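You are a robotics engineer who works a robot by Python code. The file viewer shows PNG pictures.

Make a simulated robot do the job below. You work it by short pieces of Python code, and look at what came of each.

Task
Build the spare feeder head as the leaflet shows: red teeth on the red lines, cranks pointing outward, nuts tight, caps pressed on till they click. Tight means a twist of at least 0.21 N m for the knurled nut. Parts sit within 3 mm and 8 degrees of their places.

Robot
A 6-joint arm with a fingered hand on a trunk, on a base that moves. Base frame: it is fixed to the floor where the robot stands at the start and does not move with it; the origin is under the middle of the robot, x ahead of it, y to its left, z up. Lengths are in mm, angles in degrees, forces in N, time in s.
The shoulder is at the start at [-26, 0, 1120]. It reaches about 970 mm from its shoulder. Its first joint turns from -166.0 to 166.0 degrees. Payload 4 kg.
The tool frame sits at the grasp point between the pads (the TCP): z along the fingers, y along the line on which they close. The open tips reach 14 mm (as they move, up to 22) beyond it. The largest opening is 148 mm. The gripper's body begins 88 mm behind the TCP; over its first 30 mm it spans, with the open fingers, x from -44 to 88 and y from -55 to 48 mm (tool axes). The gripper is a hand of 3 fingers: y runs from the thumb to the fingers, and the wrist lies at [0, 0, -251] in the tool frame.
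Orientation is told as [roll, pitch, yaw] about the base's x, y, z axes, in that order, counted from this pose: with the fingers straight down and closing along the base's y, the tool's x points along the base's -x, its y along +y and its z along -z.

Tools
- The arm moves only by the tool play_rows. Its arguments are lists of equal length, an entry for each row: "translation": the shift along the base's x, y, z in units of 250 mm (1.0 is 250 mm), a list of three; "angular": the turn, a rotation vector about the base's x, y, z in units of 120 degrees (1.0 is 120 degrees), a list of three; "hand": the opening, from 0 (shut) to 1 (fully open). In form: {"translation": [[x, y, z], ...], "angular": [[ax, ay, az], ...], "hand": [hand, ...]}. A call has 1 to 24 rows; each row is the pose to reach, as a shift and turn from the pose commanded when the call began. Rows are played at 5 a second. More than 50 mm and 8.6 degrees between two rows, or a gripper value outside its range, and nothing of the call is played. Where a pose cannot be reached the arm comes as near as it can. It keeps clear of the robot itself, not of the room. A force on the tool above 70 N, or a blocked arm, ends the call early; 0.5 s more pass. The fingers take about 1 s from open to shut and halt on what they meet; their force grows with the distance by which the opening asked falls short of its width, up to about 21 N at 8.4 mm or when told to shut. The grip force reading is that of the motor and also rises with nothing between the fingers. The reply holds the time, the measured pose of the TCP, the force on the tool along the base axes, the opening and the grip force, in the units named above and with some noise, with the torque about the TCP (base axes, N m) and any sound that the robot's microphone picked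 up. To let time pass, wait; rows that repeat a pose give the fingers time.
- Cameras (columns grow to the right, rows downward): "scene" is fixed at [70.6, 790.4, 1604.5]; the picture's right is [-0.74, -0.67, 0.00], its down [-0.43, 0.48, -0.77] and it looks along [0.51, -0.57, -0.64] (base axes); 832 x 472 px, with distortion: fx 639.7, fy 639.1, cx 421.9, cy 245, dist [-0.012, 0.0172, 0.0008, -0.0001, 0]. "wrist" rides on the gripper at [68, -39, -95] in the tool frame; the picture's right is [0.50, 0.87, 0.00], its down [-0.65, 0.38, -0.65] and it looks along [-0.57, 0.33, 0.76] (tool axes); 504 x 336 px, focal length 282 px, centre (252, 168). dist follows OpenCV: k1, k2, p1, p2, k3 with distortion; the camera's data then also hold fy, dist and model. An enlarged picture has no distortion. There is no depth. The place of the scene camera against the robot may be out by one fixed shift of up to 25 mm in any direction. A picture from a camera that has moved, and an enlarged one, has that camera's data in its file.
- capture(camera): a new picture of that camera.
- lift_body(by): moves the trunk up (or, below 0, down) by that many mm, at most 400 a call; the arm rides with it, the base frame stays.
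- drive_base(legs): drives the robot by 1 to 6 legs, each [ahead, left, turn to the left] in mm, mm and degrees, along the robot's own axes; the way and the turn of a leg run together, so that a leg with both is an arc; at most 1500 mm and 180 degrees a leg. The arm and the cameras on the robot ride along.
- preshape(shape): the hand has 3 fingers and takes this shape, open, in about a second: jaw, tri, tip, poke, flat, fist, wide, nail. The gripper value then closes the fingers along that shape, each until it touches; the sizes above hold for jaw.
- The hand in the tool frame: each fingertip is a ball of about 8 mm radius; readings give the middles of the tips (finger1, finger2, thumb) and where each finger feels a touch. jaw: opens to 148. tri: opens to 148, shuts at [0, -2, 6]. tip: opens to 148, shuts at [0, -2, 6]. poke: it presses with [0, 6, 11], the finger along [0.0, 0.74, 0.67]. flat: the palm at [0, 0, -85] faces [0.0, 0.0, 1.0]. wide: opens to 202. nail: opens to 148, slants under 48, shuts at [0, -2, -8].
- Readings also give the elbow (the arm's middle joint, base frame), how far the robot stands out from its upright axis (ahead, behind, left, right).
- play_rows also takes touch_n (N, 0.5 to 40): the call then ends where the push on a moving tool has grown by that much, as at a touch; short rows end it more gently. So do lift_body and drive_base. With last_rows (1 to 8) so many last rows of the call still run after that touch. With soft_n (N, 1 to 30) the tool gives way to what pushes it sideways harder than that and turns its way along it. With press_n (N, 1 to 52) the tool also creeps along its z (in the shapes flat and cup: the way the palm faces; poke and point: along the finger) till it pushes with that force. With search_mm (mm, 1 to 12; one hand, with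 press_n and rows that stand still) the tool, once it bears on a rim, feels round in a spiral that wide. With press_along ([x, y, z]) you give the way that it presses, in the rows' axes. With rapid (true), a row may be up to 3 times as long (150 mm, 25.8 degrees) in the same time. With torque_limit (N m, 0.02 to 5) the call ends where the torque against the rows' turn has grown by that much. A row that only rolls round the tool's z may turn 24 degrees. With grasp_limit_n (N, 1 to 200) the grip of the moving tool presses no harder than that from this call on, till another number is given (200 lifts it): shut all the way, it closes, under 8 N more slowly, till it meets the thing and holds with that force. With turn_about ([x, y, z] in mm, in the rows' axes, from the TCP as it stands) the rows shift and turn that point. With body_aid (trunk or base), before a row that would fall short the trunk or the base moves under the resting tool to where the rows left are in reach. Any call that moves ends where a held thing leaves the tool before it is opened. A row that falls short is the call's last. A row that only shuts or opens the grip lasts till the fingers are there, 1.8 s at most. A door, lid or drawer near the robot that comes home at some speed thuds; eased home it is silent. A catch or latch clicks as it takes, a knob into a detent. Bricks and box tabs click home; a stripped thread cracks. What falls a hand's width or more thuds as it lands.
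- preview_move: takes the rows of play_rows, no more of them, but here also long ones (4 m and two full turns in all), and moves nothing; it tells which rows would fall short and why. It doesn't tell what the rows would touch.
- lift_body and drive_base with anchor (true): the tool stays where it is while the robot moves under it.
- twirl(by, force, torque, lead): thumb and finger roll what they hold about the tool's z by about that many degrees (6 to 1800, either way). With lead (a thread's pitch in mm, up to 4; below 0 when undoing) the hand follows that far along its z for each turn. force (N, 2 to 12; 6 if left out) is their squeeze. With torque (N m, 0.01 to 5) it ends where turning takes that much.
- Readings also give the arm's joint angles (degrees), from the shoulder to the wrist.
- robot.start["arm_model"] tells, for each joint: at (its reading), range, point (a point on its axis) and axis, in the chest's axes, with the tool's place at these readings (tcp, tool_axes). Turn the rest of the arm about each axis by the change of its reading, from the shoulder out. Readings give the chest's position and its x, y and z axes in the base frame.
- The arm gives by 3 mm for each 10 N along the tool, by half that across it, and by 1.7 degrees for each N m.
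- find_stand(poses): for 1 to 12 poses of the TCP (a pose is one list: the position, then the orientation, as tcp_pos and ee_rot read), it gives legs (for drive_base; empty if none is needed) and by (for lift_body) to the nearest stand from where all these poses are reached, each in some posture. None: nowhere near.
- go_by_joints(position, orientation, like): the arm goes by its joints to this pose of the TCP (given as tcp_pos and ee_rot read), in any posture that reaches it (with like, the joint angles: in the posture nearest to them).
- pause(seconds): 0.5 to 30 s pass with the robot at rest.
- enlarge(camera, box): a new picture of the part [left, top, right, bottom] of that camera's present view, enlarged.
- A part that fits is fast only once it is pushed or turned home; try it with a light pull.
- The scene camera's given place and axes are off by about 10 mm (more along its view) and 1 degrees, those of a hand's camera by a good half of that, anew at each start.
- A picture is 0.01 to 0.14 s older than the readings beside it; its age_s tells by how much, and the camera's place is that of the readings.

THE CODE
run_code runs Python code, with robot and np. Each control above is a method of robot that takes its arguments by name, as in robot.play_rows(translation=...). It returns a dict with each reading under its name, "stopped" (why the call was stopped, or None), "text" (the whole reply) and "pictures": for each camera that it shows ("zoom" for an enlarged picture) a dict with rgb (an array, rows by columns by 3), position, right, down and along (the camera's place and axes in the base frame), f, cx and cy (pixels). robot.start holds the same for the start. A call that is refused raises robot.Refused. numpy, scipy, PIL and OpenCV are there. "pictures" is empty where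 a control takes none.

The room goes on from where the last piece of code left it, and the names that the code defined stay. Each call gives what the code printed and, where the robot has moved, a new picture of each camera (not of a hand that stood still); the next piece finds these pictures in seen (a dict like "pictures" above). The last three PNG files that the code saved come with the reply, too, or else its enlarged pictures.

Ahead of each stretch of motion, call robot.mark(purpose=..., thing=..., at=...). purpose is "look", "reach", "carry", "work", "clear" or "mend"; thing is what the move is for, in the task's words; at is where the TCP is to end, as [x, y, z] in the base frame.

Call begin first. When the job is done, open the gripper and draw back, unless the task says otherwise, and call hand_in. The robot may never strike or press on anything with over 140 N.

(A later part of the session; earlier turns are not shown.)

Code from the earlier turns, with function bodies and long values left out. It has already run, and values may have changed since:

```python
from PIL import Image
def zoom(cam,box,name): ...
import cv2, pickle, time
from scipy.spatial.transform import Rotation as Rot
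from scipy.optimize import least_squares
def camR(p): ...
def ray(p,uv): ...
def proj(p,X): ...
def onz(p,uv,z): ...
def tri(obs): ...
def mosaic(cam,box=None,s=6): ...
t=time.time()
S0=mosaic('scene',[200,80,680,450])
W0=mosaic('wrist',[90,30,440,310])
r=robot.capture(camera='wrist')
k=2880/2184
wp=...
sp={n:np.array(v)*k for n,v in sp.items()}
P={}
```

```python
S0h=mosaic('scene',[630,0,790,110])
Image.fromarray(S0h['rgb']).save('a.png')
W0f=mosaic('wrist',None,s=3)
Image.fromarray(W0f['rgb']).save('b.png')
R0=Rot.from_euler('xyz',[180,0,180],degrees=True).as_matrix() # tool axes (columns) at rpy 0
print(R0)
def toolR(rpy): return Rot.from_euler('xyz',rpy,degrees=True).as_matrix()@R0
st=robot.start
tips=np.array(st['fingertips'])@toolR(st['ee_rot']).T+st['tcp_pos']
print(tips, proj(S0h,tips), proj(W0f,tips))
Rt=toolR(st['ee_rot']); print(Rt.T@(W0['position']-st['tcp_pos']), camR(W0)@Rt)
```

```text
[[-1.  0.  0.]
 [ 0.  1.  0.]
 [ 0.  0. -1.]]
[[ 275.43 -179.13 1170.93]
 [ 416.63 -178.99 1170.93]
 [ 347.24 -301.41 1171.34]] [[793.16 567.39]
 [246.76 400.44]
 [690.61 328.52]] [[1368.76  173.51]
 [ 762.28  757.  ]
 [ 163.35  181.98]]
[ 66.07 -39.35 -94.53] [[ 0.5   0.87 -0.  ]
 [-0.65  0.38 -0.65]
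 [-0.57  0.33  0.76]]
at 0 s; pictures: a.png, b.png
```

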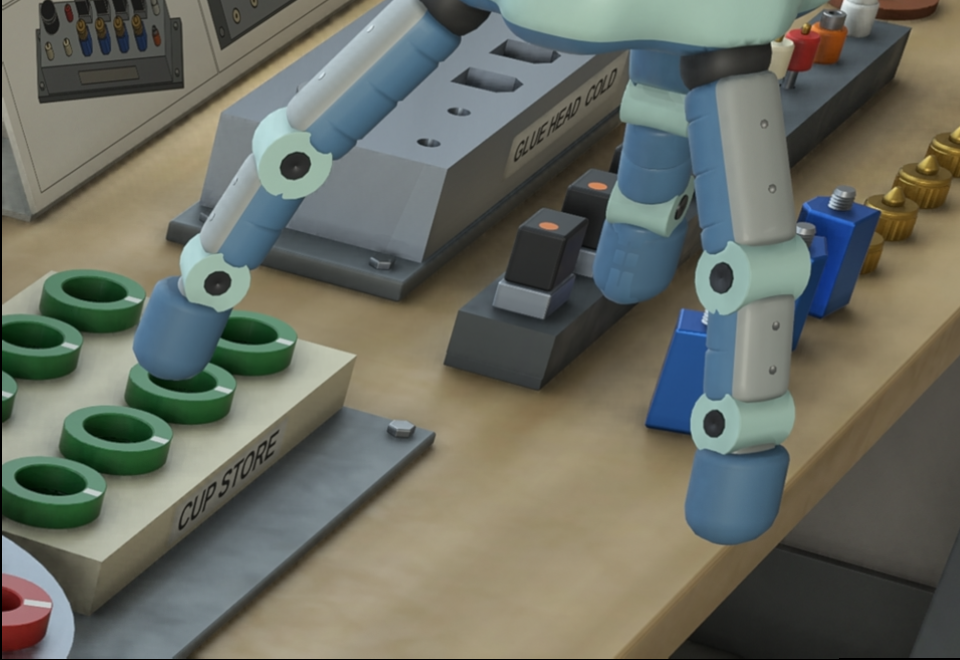

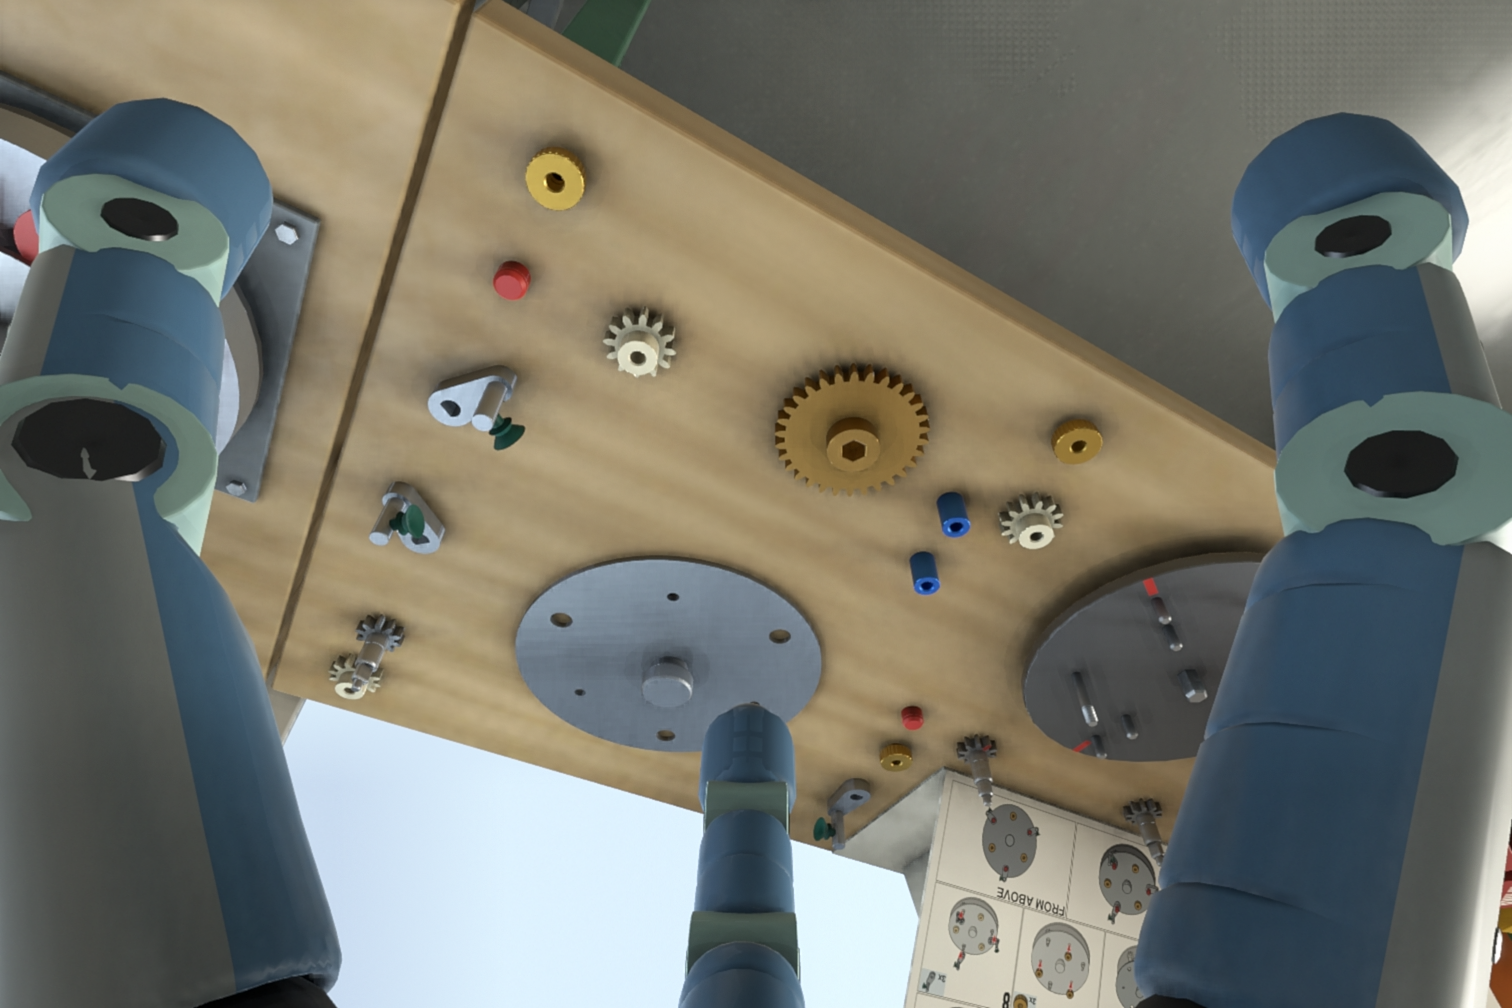

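```python
def adj(p,d):
    q=dict(p); R=camR(p)@Rot.from_rotvec(np.radians(d[3:])).as_matrix().T
    q['position']=np.array(p['position'])+d[:3]; q['right'],q['down'],q['along']=R; return q
names=list(wp)
tipS=np.array([[734,508],[176,345],[636,270]]); tipW=np.array([[1352,190],[750,745],[160,178]])
def res(x):
    ds,dw=x[:6],x[6:12]; Xs=x[12:].reshape(-1,3); s=adj(S0,ds); w=adj(W0,dw); r=[]
    for n,X in zip(names,Xs):
        r+=list((proj(s,X)-sp[n])/1.5)+list((proj(w,X)-wp[n])/1.5)
    r+=list(((proj(adj(S0h,ds),tips)-tipS)/6).ravel())
    r+=list(((proj(adj(W0f,dw),tips)-tipW)/15).ravel())
    D=dict(zip(names,Xs))
    for grp in (['nutA','nutB','nutC'],['capA','capB'],['idlA','idlB','idlC'],['spA','spB'],['crA_pin','crB_pin','crC_pin'],['H1','H2','H3','h1','h3'],['P1','P2','I1','I2'],['spinA','spinB']):
        z=np.array([D[g][2] for g in grp]); r+=list((z-z.mean())/0.3)
    r+=list(ds[:3]/18)+list(ds[3:]/1)+list(dw[:3]/4)+list(dw[3:]/0.5)
    return np.array(r)
x0=np.r_[np.zeros(12),np.array([P[n] for n in names]).ravel()]
o=least_squares(res,x0,loss='soft_l1'); print(o.cost,o.x[:6],o.x[6:12])
P=dict(zip(names,o.x[12:].reshape(-1,3)))
Sc=adj(S0,o.x[:6])
for n,g in (('spinC','spinB'),('T2','T1'),('T3','T1'),('I3','I1'),('P3','P1'),('spC','spA'),('capC','capA'),('h2','h1')): P[n]=onz(Sc,sp[n],P[g][2])
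for n in P: print(n,P[n])
for uv in [(2090,472),(905,1680),(1095,90),(455,458),(583,738),(235,28)]: print(uv,onz(Sc,np.array(uv)*k,P['H1'][2]-4))
```

```text
9.920469138120215 [ -3.71 -35.49 -13.57   0.7   -0.26  -0.45] [-3.11  0.25  2.42 -0.2  -0.63  0.4 ]
nutA [ 456.55 -268.3   874.2 ]
capA [ 520.   -268.39  872.96]
idlA [ 519.66 -194.69  880.91]
sun [511.27 -59.77 882.09]
spA [526.22  28.18 884.7 ]
spB [577.72  45.68 884.71]
idlB [508.8   79.98 880.78]
nutB [444.66  55.93 874.17]
crA_pin [ 584.91 -253.31  903.56]
crB_pin [ 701.61 -279.59  903.66]
crB_hole [ 724.98 -257.63  872.11]
spinA [ 844.92 -255.7   914.89]
idlC [ 903.78 -260.23  880.84]
knob [769.39 -52.24 888.51]
H1 [ 760.65 -145.35  864.63]
H2 [693.39   1.8  864.61]
H3 [854.33 -13.51 864.6 ]
h1 [695.54 -86.3  864.59]
h3 [835.65 -99.18 864.6 ]
capB [723.25 147.27 872.86]
nutC [774.58 168.32 874.16]
spinB [733.1  224.71 915.  ]
crC_hole [841.91 174.59 871.42]
crC_pin [874.92 175.12 903.7 ]
P1 [509.1  185.75 902.83]
I1 [524.47 213.98 902.84]
hex [554.4  267.62 904.71]
T1 [596.37 197.81 927.02]
I2 [615.6  268.73 902.79]
P2 [647.55 269.39 902.76]
bolt [ 552.24 -374.89  868.35]
spinC [733.29 424.06 915.  ]
T2 [593.86 338.6  927.02]
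T3 [473.25 265.47 927.02]
I3 [522.78 320.13 902.84]
P3 [506.1  347.44 902.83]
spC [444.95 431.3  884.7 ]
capC [931.93 141.84 872.96]
h2 [776.72  28.92 864.59]
(2090, 472) [ 412.32 -325.94  860.63]
(905, 1680) [396.88 440.21 860.63]
(1095, 90) [ 965.42 -312.19  860.63]
(455, 458) [959.58 130.18 860.63]
(583, 738) [773.62 222.22 860.63]
(235, 28) [1372.09  -60.68  860.63]
at 0 s; pictures: none, as the robot has not moved
```

```python
def fs(ns,yaw=0,dz=0):
    r=robot.find_stand(poses=[[float(P[n][0]),float(P[n][1]),875+dz,0,0,yaw] for n in ns]); print(ns,r['text'])
fs(['sun','hex'])
fs(['sun','hex','idlA','idlB','P2','P3','spC'])
fs(['sun','hex','idlA','idlB','idlC','P2','P3','spC'])
fs(['nutA','hex','idlC','spinC','spinA','capC','P3','spC'])
fs(['idlC'])
fs(['idlC','I2'])
fs(['capC','P2'])
fs(['spinC','P2'])
```

```text
['sun', 'hex'] legs: [[75.0, 0.0, 0.0]]
by: 0.0
['sun', 'hex', 'idlA', 'idlB', 'P2', 'P3', 'spC'] legs: [[150.0, 75.0, 0.0]]
by: 0.0
['sun', 'hex', 'idlA', 'idlB', 'idlC', 'P2', 'P3', 'spC'] legs: None
by: None
['nutA', 'hex', 'idlC', 'spinC', 'spinA', 'capC', 'P3', 'spC'] legs: [[375.0, 0.0, 0.0]]
by: -100.0
['idlC'] legs: [[375.0, 0.0, 0.0]]
by: -100.0
['idlC', 'I2'] legs: [[375.0, 0.0, 0.0]]
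by: -100.0
['capC', 'P2'] legs: [[375.0, 75.0, 0.0]]
by: -100.0
['spinC', 'P2'] legs: [[300.0, 75.0, 0.0]]
by: 0.0
at 0 s; pictures: scene, wrist
```

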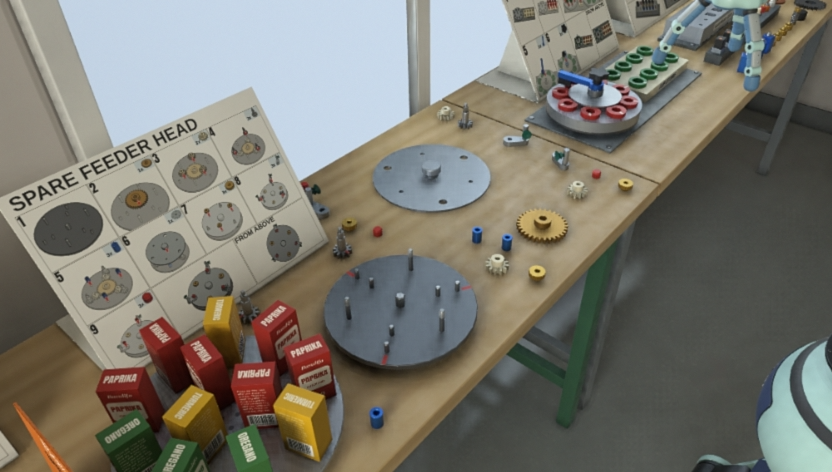

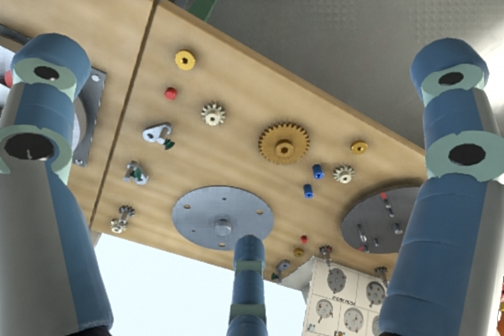

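```python
Sall=mosaic('scene',[480,200,832,472],s=3)
Sa=adj(Sall,o.x[:6])
im=Sall['rgb'].copy()
def draw(im,p,X,c=(255,0,0),t=None):
    uv=proj(p,X); cv2.circle(im,(int(uv[0]),int(uv[1])),3,c,-1)
    if t: cv2.putText(im,t,(int(uv[0])+4,int(uv[1])),0,0.5,c,1)
for z in range(0,1300,100): draw(im,Sa,[0,0,z],t=str(z)); draw(im,Sa,[200,0,z],(0,255,0),t=str(z))
for x in (200,300,400,500,600):
    for y in (-400,-300,-200,0,200): draw(im,Sa,[x,y,0],(255,255,0),t=f'{x},{y}')
Image.fromarray(im).save('a.png')
```

```text
at 0 s; pictures: a.png
```

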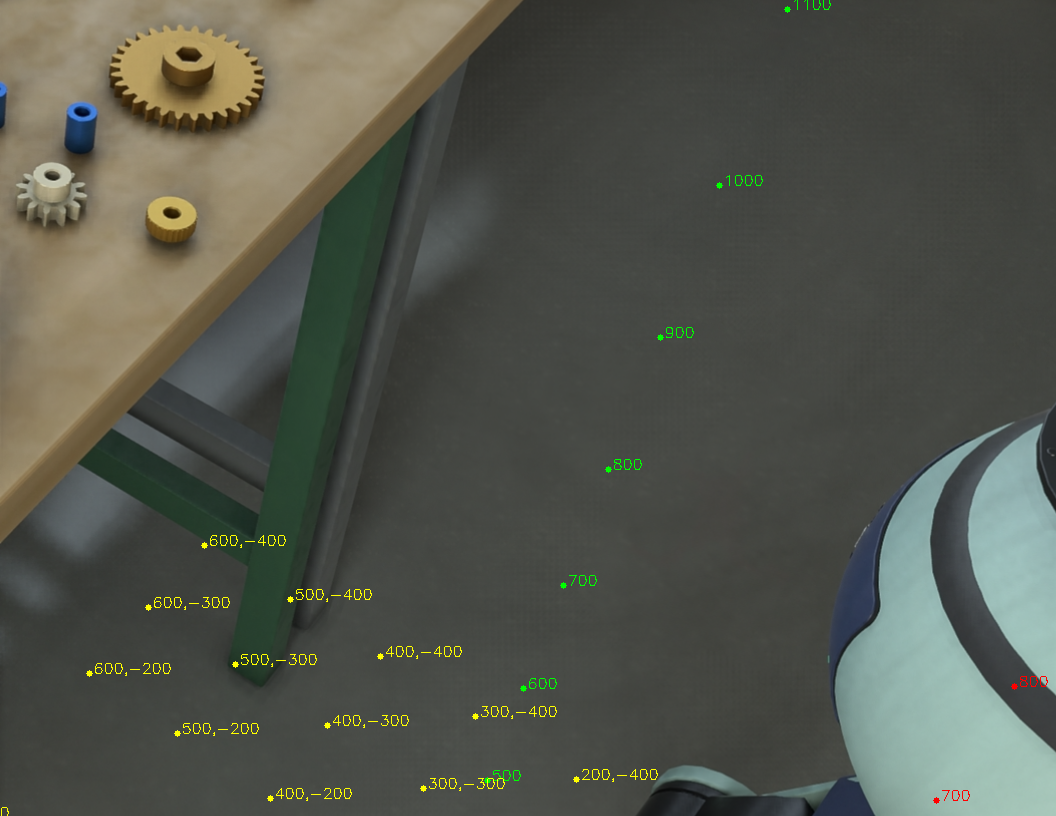

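```python
cur=np.array([347.3,-220.4,1177.3])
def prev(p,yaw):
    r=robot.preview_move(translation=[list((np.array(p)-cur)/250)],angular=[[0,0,yaw/120]],hand=[0.5]); return r['text']
for x in (120,160,200,240,280,620,650,680,700,730,770,820,880):
    print(x,prev([x,0,875],-90))
for yaw in (-90,):
    for ns in (['idlC'],['capC'],['idlC','capC','spinC'],['idlC','capC','spinC','sun','idlB','nutB','spC','nutA'],['idlC','capC','spinC','sun','idlB','spA','spC','nutA','P1']): fs(ns,yaw)
```

```text
120 would fall short: row 1 (row 1: joint 3 at its end (1 is at the shoulder); short by 173.0 mm and 36.0 degrees; no clear posture reaches the last pose from here; it does with the base -71.0 mm ahead and 71.0 to the left and the trunk moved by -150.0; with body_aid the robot looks for a place from which the rows are in reach)
fingertips at the last pose, as now bent (base frame): [[160.0, 70.0, 868.0], [160.0, -72.0, 868.0], [37.0, -1.0, 868.0]]
160 would fall short: row 1 (row 1: joint 3 at its end (1 is at the shoulder); short by 140.0 mm and 30.0 degrees; the last pose is in reach with the trunk moved by -200.0 mm; with body_aid the robot looks for a place from which the rows are in reach)
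fingertips at the last pose, as now bent (base frame): [[200.0, 70.0, 868.0], [200.0, -72.0, 868.0], [77.0, -1.0, 868.0]]
200 would fall short: row 1 (row 1: joint 3 at its end (1 is at the shoulder); short by 99.0 mm and 21.0 degrees; the last pose is in reach with the trunk moved by -150.0 mm; with body_aid the robot looks for a place from which the rows are in reach)
fingertips at the last pose, as now bent (base frame): [[240.0, 70.0, 868.0], [240.0, -72.0, 868.0], [117.0, -1.0, 868.0]]
240 would fall short: row 1 (row 1: joint 3 at its end (1 is at the shoulder); short by 35.0 mm and 8.0 degrees; the last pose is in reach with the trunk moved by -50.0 mm; with body_aid the robot looks for a place from which the rows are in reach)
fingertips at the last pose, as now bent (base frame): [[280.0, 70.0, 868.0], [280.0, -72.0, 868.0], [157.0, -1.0, 868.0]]
280 every row is in reach
fingertips at the last pose, as now bent (base frame): [[320.0, 70.0, 868.0], [320.0, -72.0, 868.0], [197.0, -1.0, 868.0]]
620 every row is in reach
fingertips at the last pose, as now bent (base frame): [[660.0, 70.0, 868.0], [660.0, -72.0, 868.0], [537.0, -1.0, 868.0]]
650 every row is in reach
fingertips at the last pose, as now bent (base frame): [[690.0, 70.0, 868.0], [690.0, -72.0, 868.0], [567.0, -1.0, 868.0]]
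680 every row is in reach
fingertips at the last pose, as now bent (base frame): [[720.0, 70.0, 868.0], [720.0, -72.0, 868.0], [597.0, -1.0, 868.0]]
700 every row is in reach
fingertips at the last pose, as now bent (base frame): [[740.0, 70.0, 868.0], [740.0, -72.0, 868.0], [617.0, -1.0, 868.0]]
730 would fall short: row 1 (row 1: the arm is stretched; short by 45.0 mm and 8.0 degrees; no clear posture reaches the last pose from here; it does with the base 100.0 mm ahead and 0.0 to the left; it does with the tool turned by [21.0, -21.0, 0.0] degrees about the base axes; with body_aid the robot looks for a place from which the rows are in reach)
fingertips at the last pose, as now bent (base frame): [[770.0, 70.0, 868.0], [770.0, -72.0, 868.0], [647.0, -1.0, 868.0]]
770 would fall short: row 1 (row 1: the arm is stretched; short by 100.0 mm and 16.0 degrees; no clear posture reaches the last pose from here; it does with the base 200.0 mm ahead and 0.0 to the left; it does with the tool turned by [0.0, -30.0, 0.0] degrees about the base axes; with body_aid the robot looks for a place from which the rows are in reach)
fingertips at the last pose, as now bent (base frame): [[810.0, 70.0, 868.0], [810.0, -72.0, 868.0], [687.0, -1.0, 868.0]]
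820 would fall short: row 1 (row 1: the arm is stretched; short by 163.0 mm and 24.0 degrees; no clear posture reaches the last pose from here; it does with the base 200.0 mm ahead and 0.0 to the left; with body_aid the robot looks for a place from which the rows are in reach)
fingertips at the last pose, as now bent (base frame): [[860.0, 70.0, 868.0], [860.0, -72.0, 868.0], [737.0, -1.0, 868.0]]
880 would fall short: row 1 (row 1: the arm is stretched; short by 238.0 mm and 33.0 degrees; no clear posture reaches the last pose from here; it does with the base 300.0 mm ahead and 0.0 to the left; with body_aid the robot looks for a place from which the rows are in reach)
fingertips at the last pose, as now bent (base frame): [[920.0, 70.0, 868.0], [920.0, -72.0, 868.0], [797.0, -1.0, 868.0]]
['idlC'] legs: [[375.0, 0.0, 0.0]]
by: -100.0
['capC'] legs: [[450.0, 75.0, 0.0], [0.0, 0.0, 15.0]]
by: -200.0
['idlC', 'capC', 'spinC'] legs: [[450.0, 75.0, 0.0], [0.0, 0.0, 15.0]]
by: -200.0
['idlC', 'capC', 'spinC', 'sun', 'idlB', 'nutB', 'spC', 'nutA'] legs: None
by: None
['idlC', 'capC', 'spinC', 'sun', 'idlB', 'spA', 'spC', 'nutA', 'P1'] legs: None
by: None
at 0 s; pictures: scene, wrist
```

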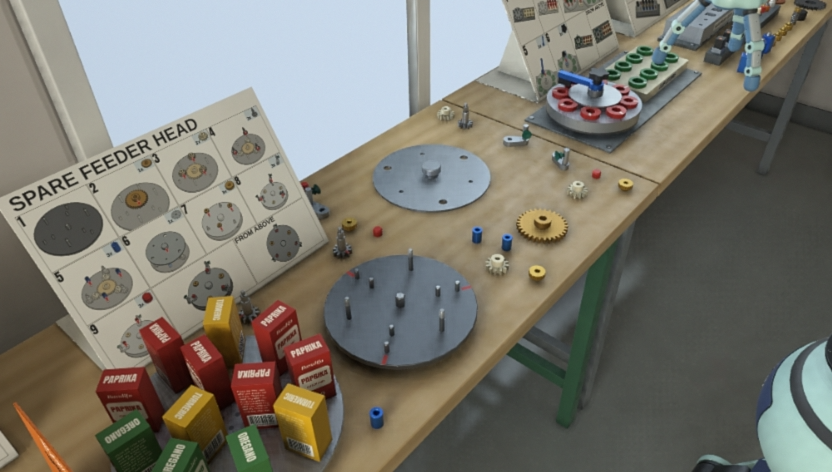

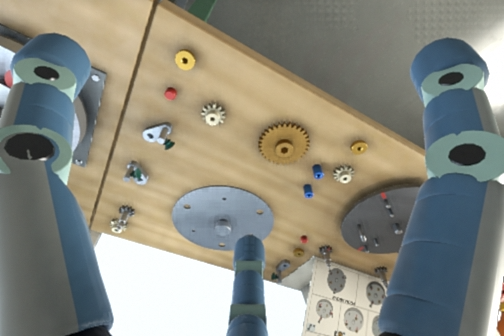

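```python
LOG=[]
def show(r,keys=('time_s','stopped','tcp_pos','ee_rot','contact_force','wrist_torque','width','grasp_force','fingertips','joint angles','robot x, y, heading')):
    LOG.append(r); print(r['text'])
robot.mark(purpose='reach',thing='big gear',at=[511,-60,885])
r=robot.drive_base(legs=[[150,50,0]]); show(r)
for c,p in r['pictures'].items(): print(c,{k:v for k,v in p.items() if k!='rgb'})
W1=mosaic('wrist',[70,20,450,336]); W1['st']=r
print(W1['position'],W1['posstd'])
Image.fromarray(W1['rgb']).save('W1.png')
```

```text
time_s: 1.8
tcp_pos: [496.4, -172.6, 1177.6]
ee_rot: [-0.1, 0.0, 0.0]
contact_force: [0.5, -0.4, 0.5]
wrist_torque: [0.03, 0.0, 0.0]
width: 147.7
grasp_force: 0.1
shape: jaw
fingertips: [[71.1, 40.8, 5.9], [-70.1, 40.7, 5.9], [-0.5, -81.6, 5.7]]
joint angles: [34.1, 1.4, 0.0, 97.8, 4.6, 74.3, -125.1]
elbow: [211.1, 23.3, 1482.9]
trunk travel left (down, up): [-270.0, 47.0]
robot x, y, heading: [150.4, 45.3, -0.1]
stands out: [430.0, 281.0, 352.0, 312.0]
chest position: [94.7, 49.3, 1123.6]
chest axes: [[0.9904, -0.0014, -0.1381], [0.0014, 1.0, -0.0001], [0.1381, -0.0001, 0.9904]]
[ 429.3 -210.5 1271.1] [0. 0. 0.]
at 2 s; pictures: scene, wrist
```

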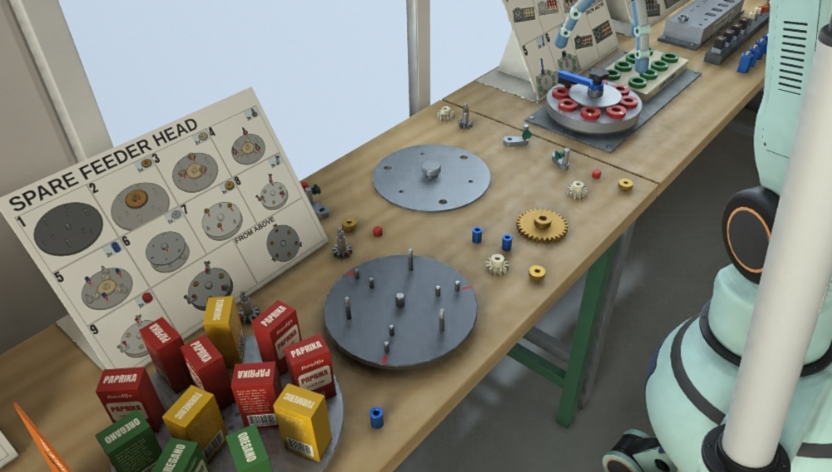

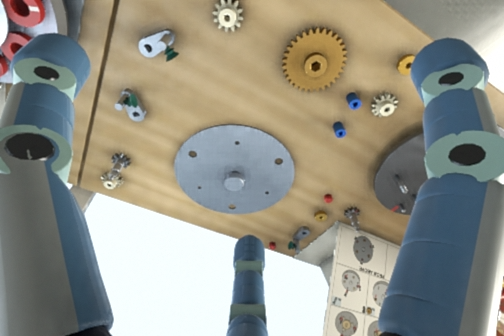

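View /workdir/runs/start0/W1.png

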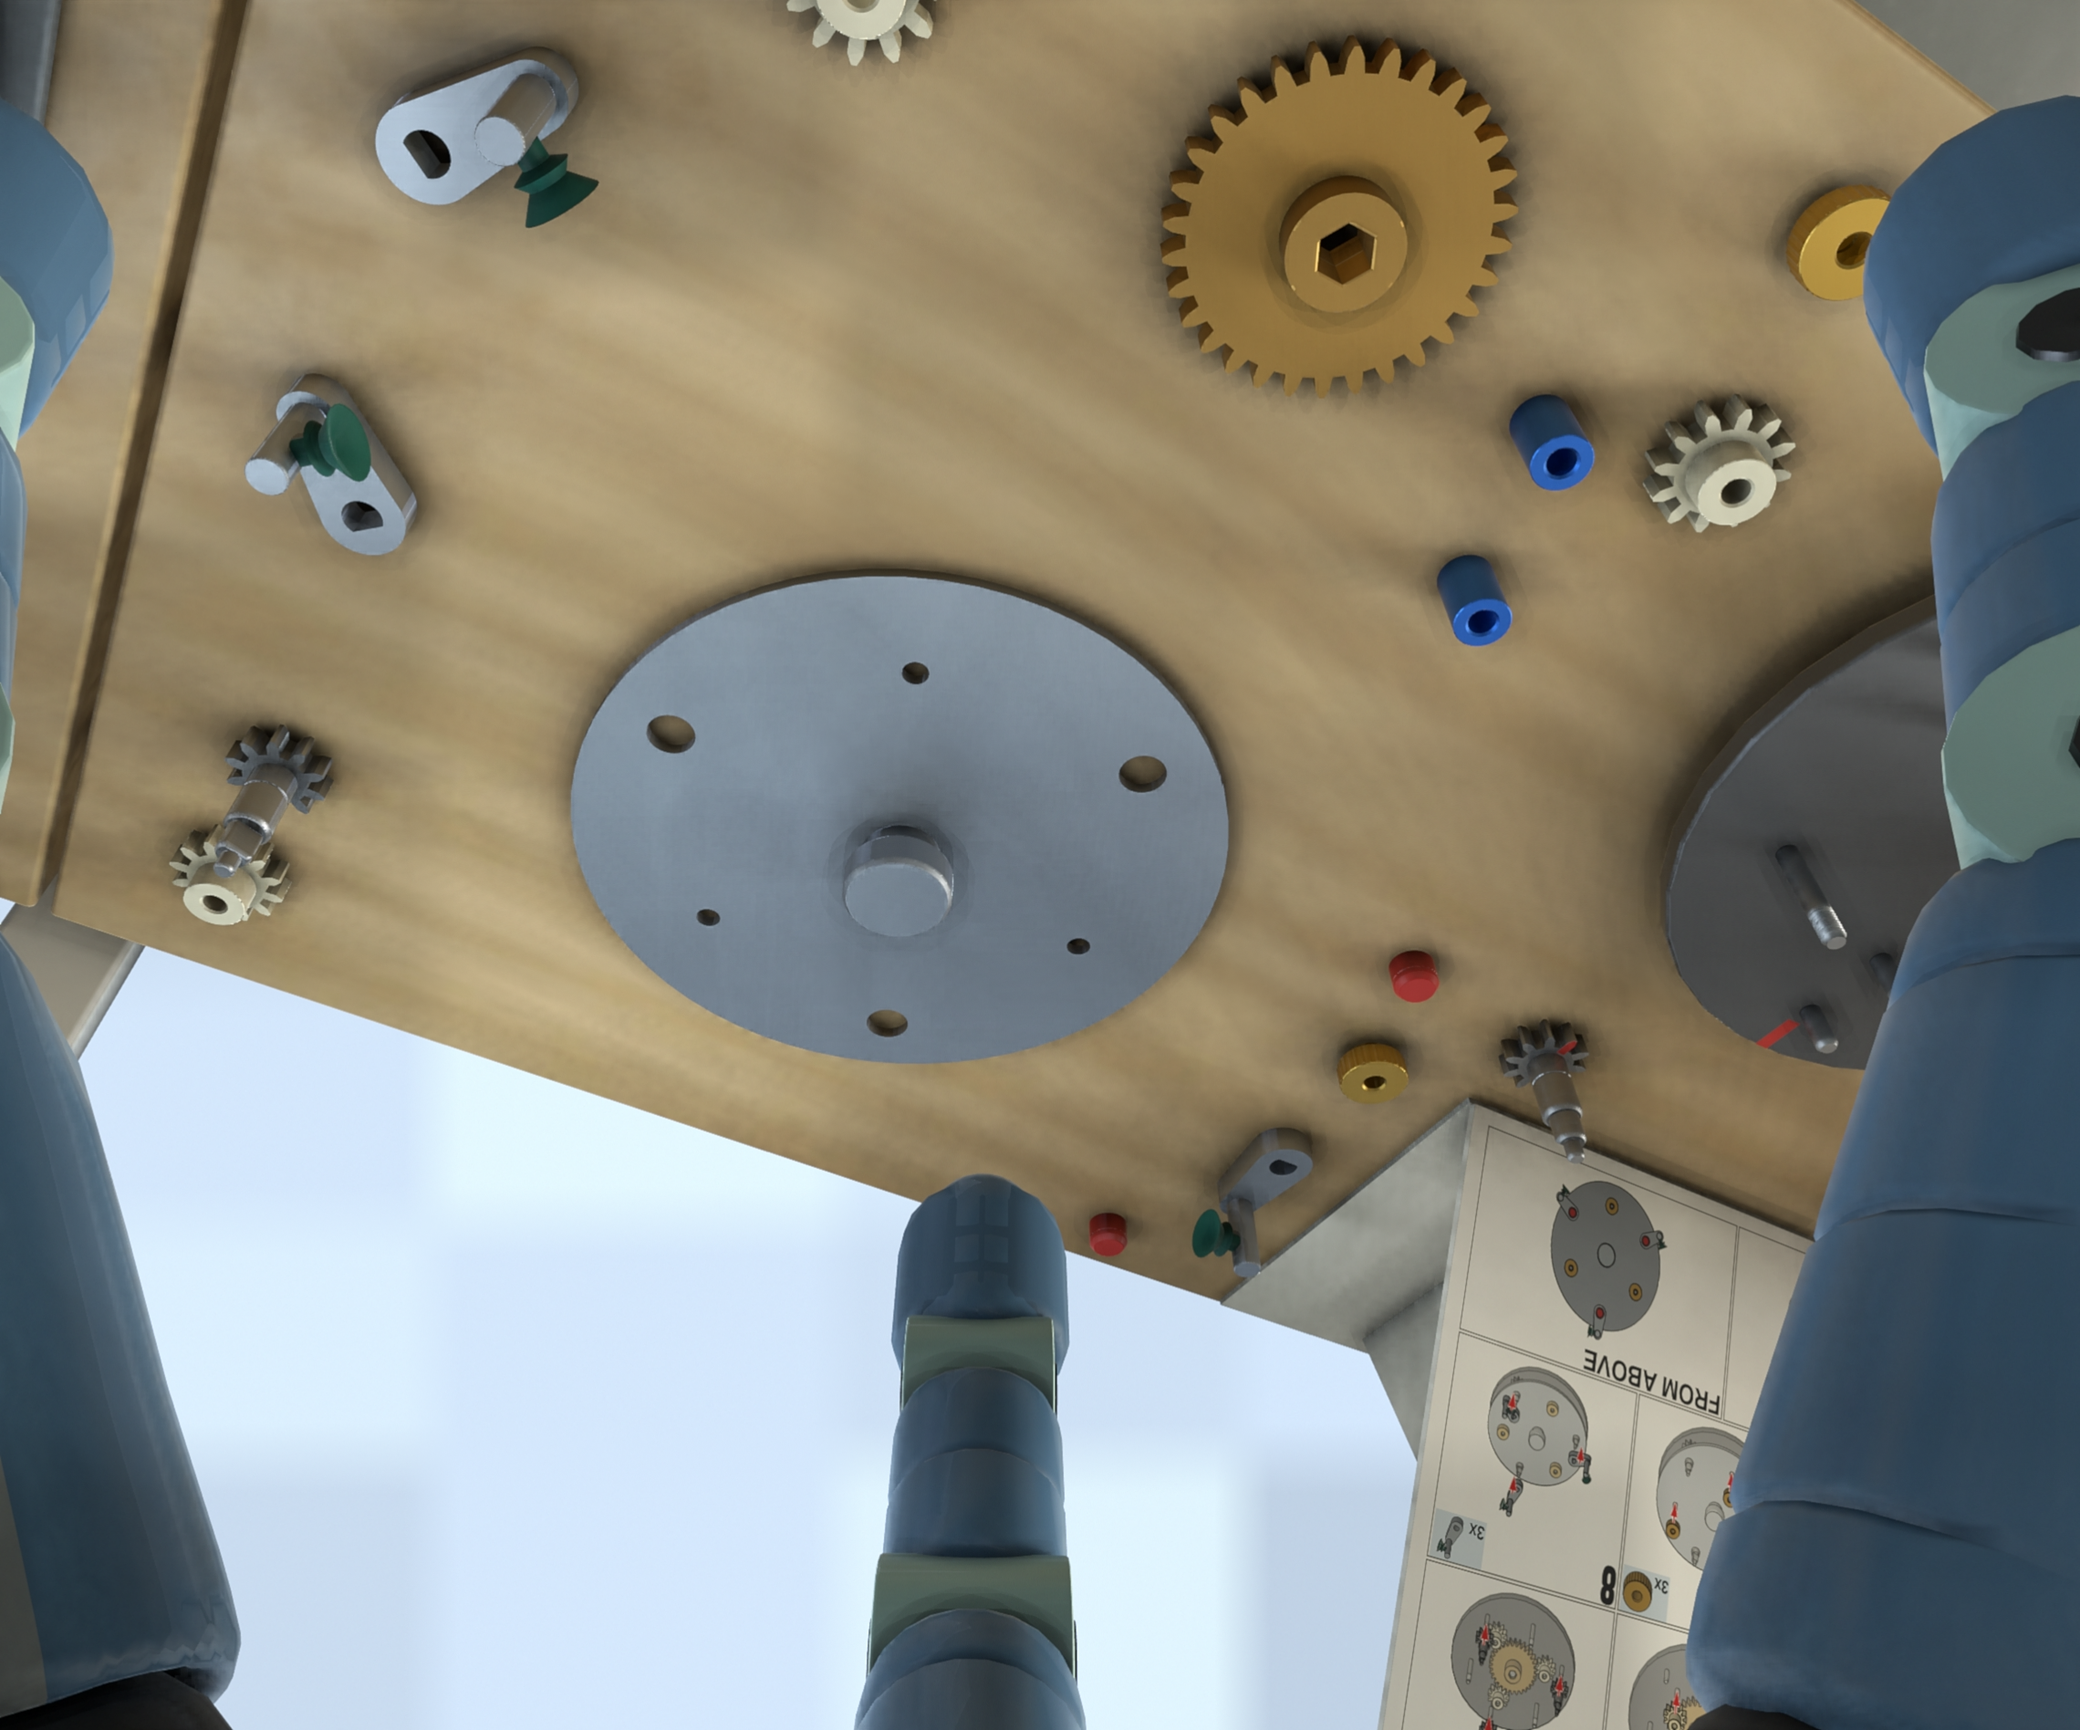

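```python
from scipy.ndimage import map_coordinates, gaussian_filter, gaussian_filter1d
def samp(p,X):
    uv=proj(p,X)-0.5
    im=p.get('_f')
    if im is None: im=p['_f']=p['rgb'].astype(np.float32)
    return np.stack([map_coordinates(im[...,c],[uv[...,1],uv[...,0]],order=1,cval=0) for c in range(3)],-1)
def rect(p,c,half,res=0.1,z=None):
    n=int(2*half/res); g=(np.arange(n)-n/2+0.5)*res
    X=np.zeros((n,n,3)); X[...,0]=c[0]+g[None,:]; X[...,1]=c[1]-g[:,None]; X[...,2]=c[2] if z is None else z
    return samp(p,X).astype(np.uint8)
def circfit(p,c,r,w=1.5,arc=None,it=3,fixr=False,n=120,sig=0.12):
    c=np.array(c,float); th=np.linspace(0,2*np.pi,n,endpoint=False) if arc is None else np.radians(np.linspace(arc[0],arc[1],n))
    for i in range(it):
        s=np.arange(-w,w+1e-6,0.03); rr=r+s
        X=np.stack([c[0]+np.cos(th)[:,None]*rr,c[1]+np.sin(th)[:,None]*rr,np.full((len(th),len(s)),c[2])],-1)
        I=samp(p,X); G=np.linalg.norm(gaussian_filter1d(I,sig/0.03,axis=1,order=1,mode='nearest'),axis=2)
        j=G.argmax(1); pts=X[np.arange(len(th)),j,:2]; g=G.max(1); ok=(j>1)&(j<len(s)-2)&(g>0.15*np.median(g))
        f=lambda x:(np.linalg.norm(pts[ok]-x[:2],axis=1)-(r if fixr else x[2]))
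        o_=least_squares(f,[c[0],c[1],r],loss='cauchy',f_scale=0.1); c[:2]=o_.x[:2]
        if not fixr: r=o_.x[2]
        w=max(w*0.55,0.45)
    e=np.abs(f(o_.x)); return c,r,(e<0.15).sum()/len(th)
def tile(ims,ncol,name='a.png',labels=None):
    h=max(i.shape[0] for i in ims); w=max(i.shape[1] for i in ims); nr=(len(ims)+ncol-1)//ncol
    T=np.zeros((nr*h,ncol*w,3),np.uint8)
    for n_,i in enumerate(ims):
        i=np.ascontiguousarray(i)
        if labels: cv2.putText(i,labels[n_],(3,14),0,0.5,(255,255,0),1)
        T[n_//ncol*h:n_//ncol*h+i.shape[0],n_%ncol*w:n_%ncol*w+i.shape[1]]=i
    Image.fromarray(T).save(name)
k1=2280/2100
w1={'sun':(1359,255),'spA':(1577,466),'spB':(1497,627),'idlB':(1752,496),'crA_pin':(505,142),'crB_pin':(271,479),'crB_hole':(365,520),'spinA':(227,876),'idlC':(217,911),'knob':(907,907),
'H1':(677,740),'H2':(1153,781),'H3':(895,1032),'h1':(924,679),'h2':(1089,954),'h3':(715,925),'capB':(1429,997),'nutC':(1387,1092),'spinB':(1591,1167),'crC_hole':(1295,1178),'crC_pin':(1258,1281),'capC':(1119,1257),'T1':(1854,950),'P2':(1845,1055)}
w1={n:np.array(v)*k1 for n,v in w1.items()}
RAD={'nutA':14,'nutB':14,'nutC':14,'idlA':11,'idlB':11,'idlC':11,'sun':15.5,'spA':8.5,'spB':8.5,'spC':8.5,'H1':8,'H2':8,'H3':8,'h1':4.5,'h2':4.5,'h3':4.5}
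Wc0=adj(W0,o.x[6:12]); Wc1=adj(W1,o.x[6:12])
ims=[];lab=[];OBS={'S0':dict(sp),'W0':{n:np.array(v,float) for n,v in wp.items()},'W1':dict(w1)}; GOOD=set()
for vn,v in (('S0',Sc),('W0',Wc0),('W1',Wc1)):
    for n in RAD:
        if n not in OBS[vn]: continue
        c0=onz(v,OBS[vn][n],P[n][2]); c,rr,q=circfit(v,c0,RAD[n],w=1.6)
        im=rect(v,c,18,0.2); cv2.circle(im,(90,90),int(round(rr/0.2)),(255,0,0),1); ims.append(im); lab.append(f'{vn}{n} {rr:.2f} {q:.1f}')
        if q>0.5: OBS[vn][n]=proj(v,c); GOOD.add((vn,n))
tile(ims,9,labels=lab)
```

```text
at 2 s; pictures: a.png
```

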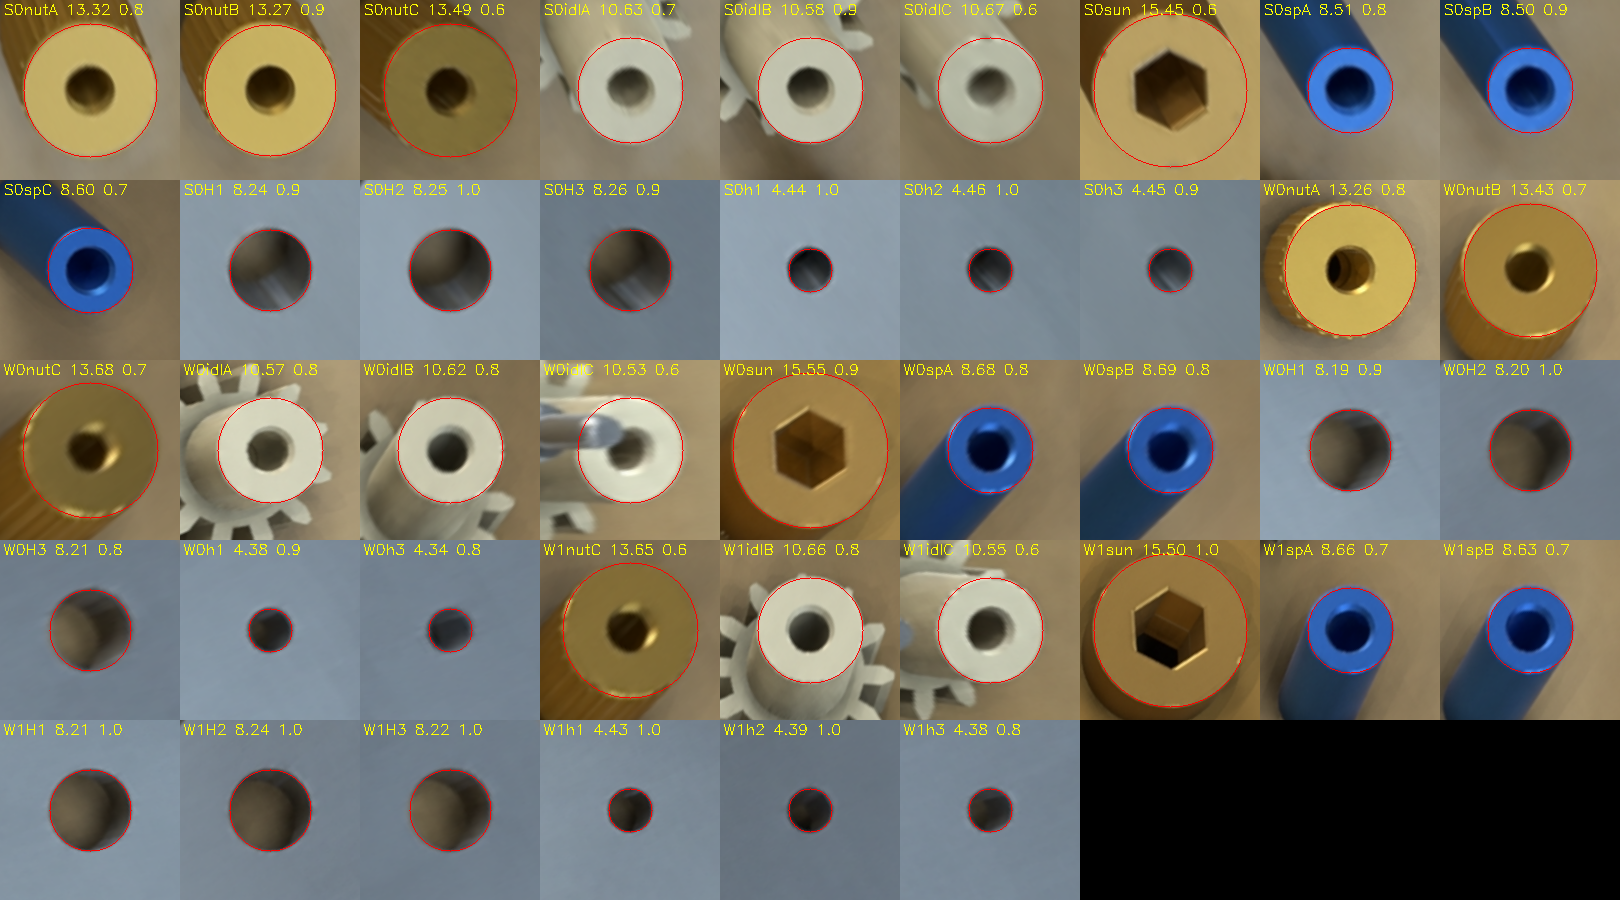

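```python
MOUNT_P=np.array([68.,-39.,-95.])
_r=np.array([0.5,np.sqrt(3)/2,0]); _a=np.array([-0.5665,0.3267,0.7564]); _a-=_r*(_a@_r); _a/=np.linalg.norm(_a)
MOUNT_R=np.array([_r,np.cross(_a,_r),_a])   # rows: camera axes in tool frame
def tool_from_cam(p):
    Rt=camR(p).T@MOUNT_R; return np.array(p['position'])-Rt@MOUNT_P, Rot.from_matrix(Rt@R0.T).as_euler('xyz',degrees=True)
print(tool_from_cam(W0),tool_from_cam(W1))
def wpose(): 
    return robot.capture(camera='wrist')['pictures']['wrist']
class C: pass
cmd=C(); cmd.p,e_=tool_from_cam(W1); cmd.yaw=e_[2]; cmd.hand=1.0
def mkpath(pts,vmax=44,wmax=7.8,nmin=2,corner=25,ease=True):
    # pts: list of (x,y,z,yaw,hand)
    Q=[np.r_[cmd.p,cmd.yaw,cmd.hand]]+[np.array(q,float) for q in pts]
    D=[Q[0]]
    for i in range(1,len(Q)-1):
        a,b,c=Q[i-1],Q[i],Q[i+1]
        la,lc=np.linalg.norm((b-a)[:3]),np.linalg.norm((c-b)[:3])
        fa,fc=min(0.45,corner/max(la,1e-6)),min(0.45,corner/max(lc,1e-6))
        A,Cc=b+(a-b)*fa,b+(c-b)*fc
        for t in np.linspace(0,1,9): D.append((1-t)**2*A+2*t*(1-t)*b+t*t*Cc)
    D.append(Q[-1]); D=np.array(D); d=np.diff(D,axis=0)
    s=np.r_[0,np.cumsum(np.maximum.reduce([np.linalg.norm(d[:,:3],axis=1)/vmax,np.abs(d[:,3])/wmax,np.abs(d[:,4])/0.3,np.full(len(d),1e-6)]))]
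    N=max(nmin,int(np.ceil(s[-1]+(1.6 if ease else 0))))
    while True:
        v=np.ones(N)
        if ease and N>=3: v[0]=0.55; v[-1]=0.3; v[-2]=0.7 if N>3 else v[-2]
        if s[-1]/v.sum()<=1.0: break
        N+=1
    u=np.cumsum(v)/v.sum()*s[-1]
    return np.stack([np.interp(u,s,D[:,j]) for j in range(5)],1)
def brief(r):
    LOG.append(r)
    extra=[l for l in r['text'].split('\n') if not l.startswith(('time_s','tcp_pos','ee_rot','contact_force:','wrist_torque','width','grasp_force','shape','fingertips:','joint angles','elbow','trunk','robot x','stands out','chest'))]
    print('t',r.get('time_s'),'tcp',r.get('tcp_pos'),r.get('ee_rot'),'F',r.get('contact_force'),'M',r.get('wrist_torque'),'w',r.get('width'),'g',r.get('grasp_force'),'tips',r.get('fingertips'),'|',' ; '.join(extra))
def play(rows,tilt=(0,0),**kw):
    rows=np.array(rows,float); r=None
    for i in range(0,len(rows),24):
        ch=rows[i:i+24]
        ang=[]
        for j,q in enumerate(ch):
            f=(j+1)/len(ch) if i==0 else 0
            ang.append((Rot.from_rotvec(np.radians([tilt[0]*f,tilt[1]*f,0]))*Rot.from_rotvec([0,0,np.radians(q[3]-cmd.yaw)])).as_rotvec(degrees=True)/120)
        r=robot.play_rows(translation=((ch[:,:3]-cmd.p)/250).tolist(),angular=np.array(ang).tolist(),hand=np.clip(ch[:,4],0,1).tolist(),**kw)
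        cmd.p=ch[-1,:3].copy(); cmd.yaw=ch[-1,3]; cmd.hand=ch[-1,4]
        brief(r)
        if r['stopped'] or 'press_n' in kw or 'soft_n' in kw:
            sync(r)
            if r['stopped']: break
    return r
def sync(r=None):
    p=r['pictures']['wrist'] if r is not None and 'wrist' in r['pictures'] else wpose()
    cmd.p,e=tool_from_cam(p); cmd.yaw=cmd.yaw+(e[2]-cmd.yaw+180)%360-180
    return cmd.p,e
def go(*pts,vmax=44,wmax=7.8,corner=25,nmin=2,hold=0,**kw):
    rows=mkpath(pts,vmax,wmax,nmin,corner)
    if hold: rows=np.vstack([rows]+[rows[-1:]]*hold)
    return play(rows,**kw)
ims=[rect(Sc,P['hex'],14,0.05),rect(Wc0,onz(Wc0,wp['hex'],P['hex'][2]),14,0.05),rect(Wc1,onz(Wc1,OBS['W1']['sun'],P['sun'][2]),14,0.05)]
tile(ims,3)
Image.fromarray(rect(Sc,[554,268,882],135,0.25)).save('b.png')
```

```text
(array([ 348.62, -220.14, 1176.5 ]), array([-0.07, -0.04,  0.06])) (array([ 497.3 , -171.62, 1176.05]), array([-0.02,  0.03, -0.07]))
at 2 s; pictures: a.png, b.png
```

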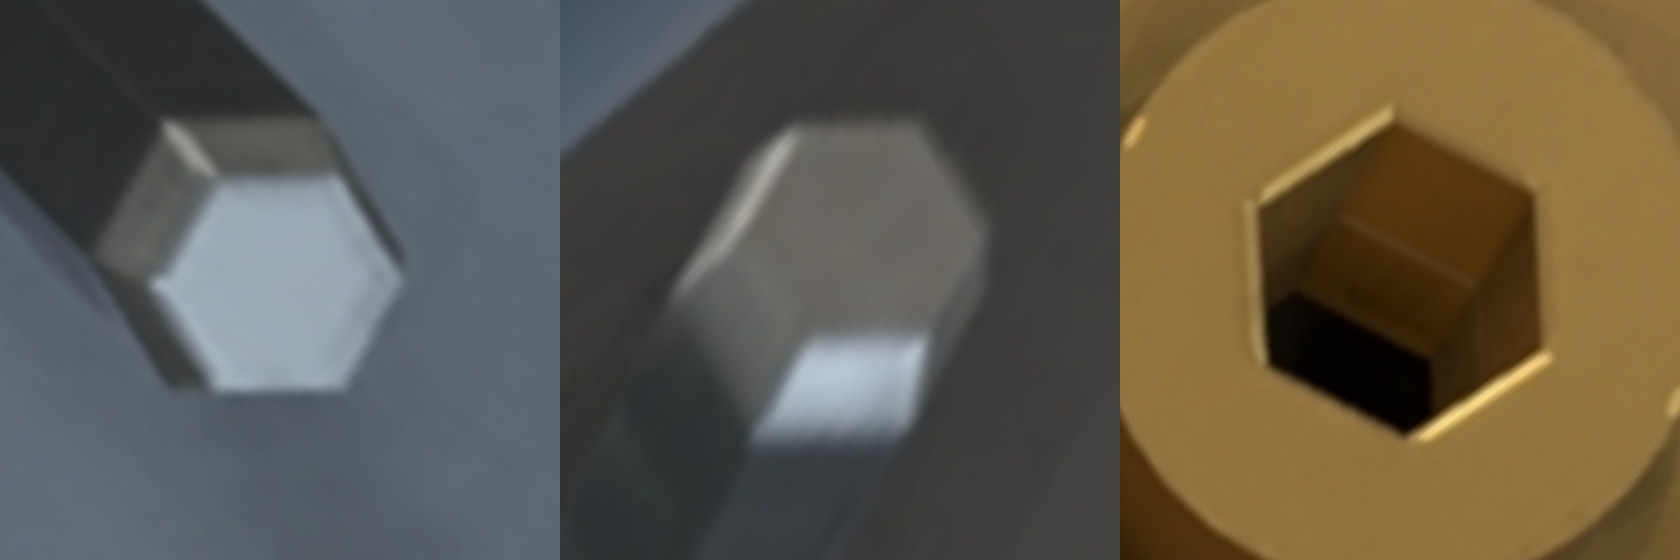

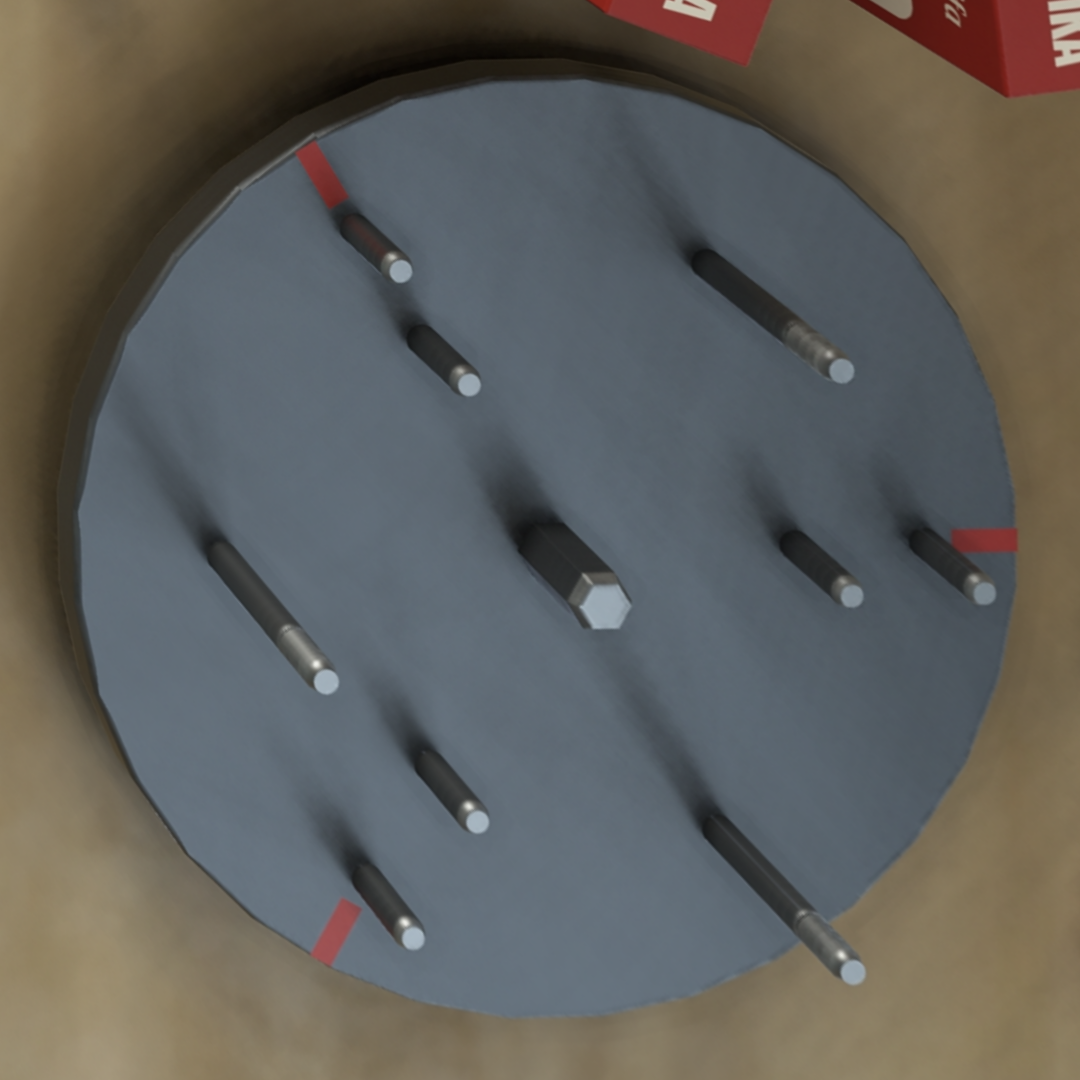

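```python
r=go((511,-60,985,-60,0.42),(511,-60,940,-60,0.38))
print(sync(r))
W2=mosaic('wrist',None,s=4); Image.fromarray(W2['rgb']).save('W2.png')
```

```text
t 4.3 tcp [510.0, -59.1, 943.6] [0.1, 0.2, -60.0] F [0.5, -0.4, 0.5] M [0.02, 0.01, 0.0] w 54.1 g 0.2 tips [[28.2, 16.2, 4.9], [-27.0, 15.8, 4.8], [-0.2, -35.4, 5.0]] | joints allow a turn about the tool's z of: [220.0, -120.0]
(array([510.13, -59.77, 942.28]), array([ -0.02,   0.09, -59.92]))
at 4 s; pictures: scene, wrist
```

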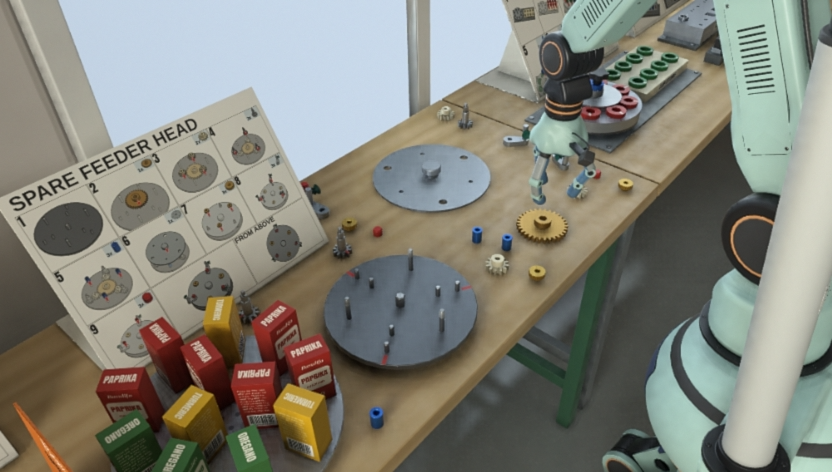

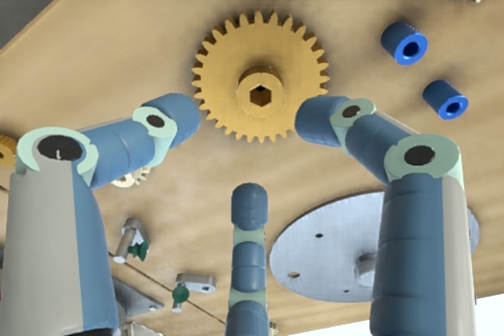

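```python
print(tool_from_cam(W2),W2['posstd'], tool_from_cam(wpose()))
print(r['text'])
S2=mosaic('scene',[500,100,640,250]); Image.fromarray(S2['rgb']).save('a.png')
Image.fromarray(W2['rgb']).save('b.png')
```

```text
(array([510.13, -59.77, 942.28]), array([ -0.02,   0.09, -59.92])) [0. 0. 0.] (array([510.13, -59.77, 942.28]), array([ -0.02,   0.09, -59.92]))
time_s: 4.3
tcp_pos: [510.0, -59.1, 943.6]
ee_rot: [0.1, 0.2, -60.0]
contact_force: [0.5, -0.4, 0.5]
wrist_torque: [0.02, 0.01, 0.0]
width: 54.1
grasp_force: 0.2
shape: jaw
fingertips: [[28.2, 16.2, 4.9], [-27.0, 15.8, 4.8], [-0.2, -35.4, 5.0]]
joint angles: [16.4, 13.7, 0.0, 123.6, 4.1, 35.3, -49.8]
elbow: [289.1, 13.4, 1453.5]
joints allow a turn about the tool's z of: [220.0, -120.0]
trunk travel left (down, up): [-270.0, 47.0]
robot x, y, heading: [150.8, 45.4, -0.1]
stands out: [426.0, 282.0, 352.0, 260.0]
chest position: [94.6, 49.3, 1123.5]
chest axes: [[0.9905, -0.0014, -0.1376], [0.0014, 1.0, 0.0], [0.1376, -0.0001, 0.9905]]
at 4 s; pictures: a.png
```

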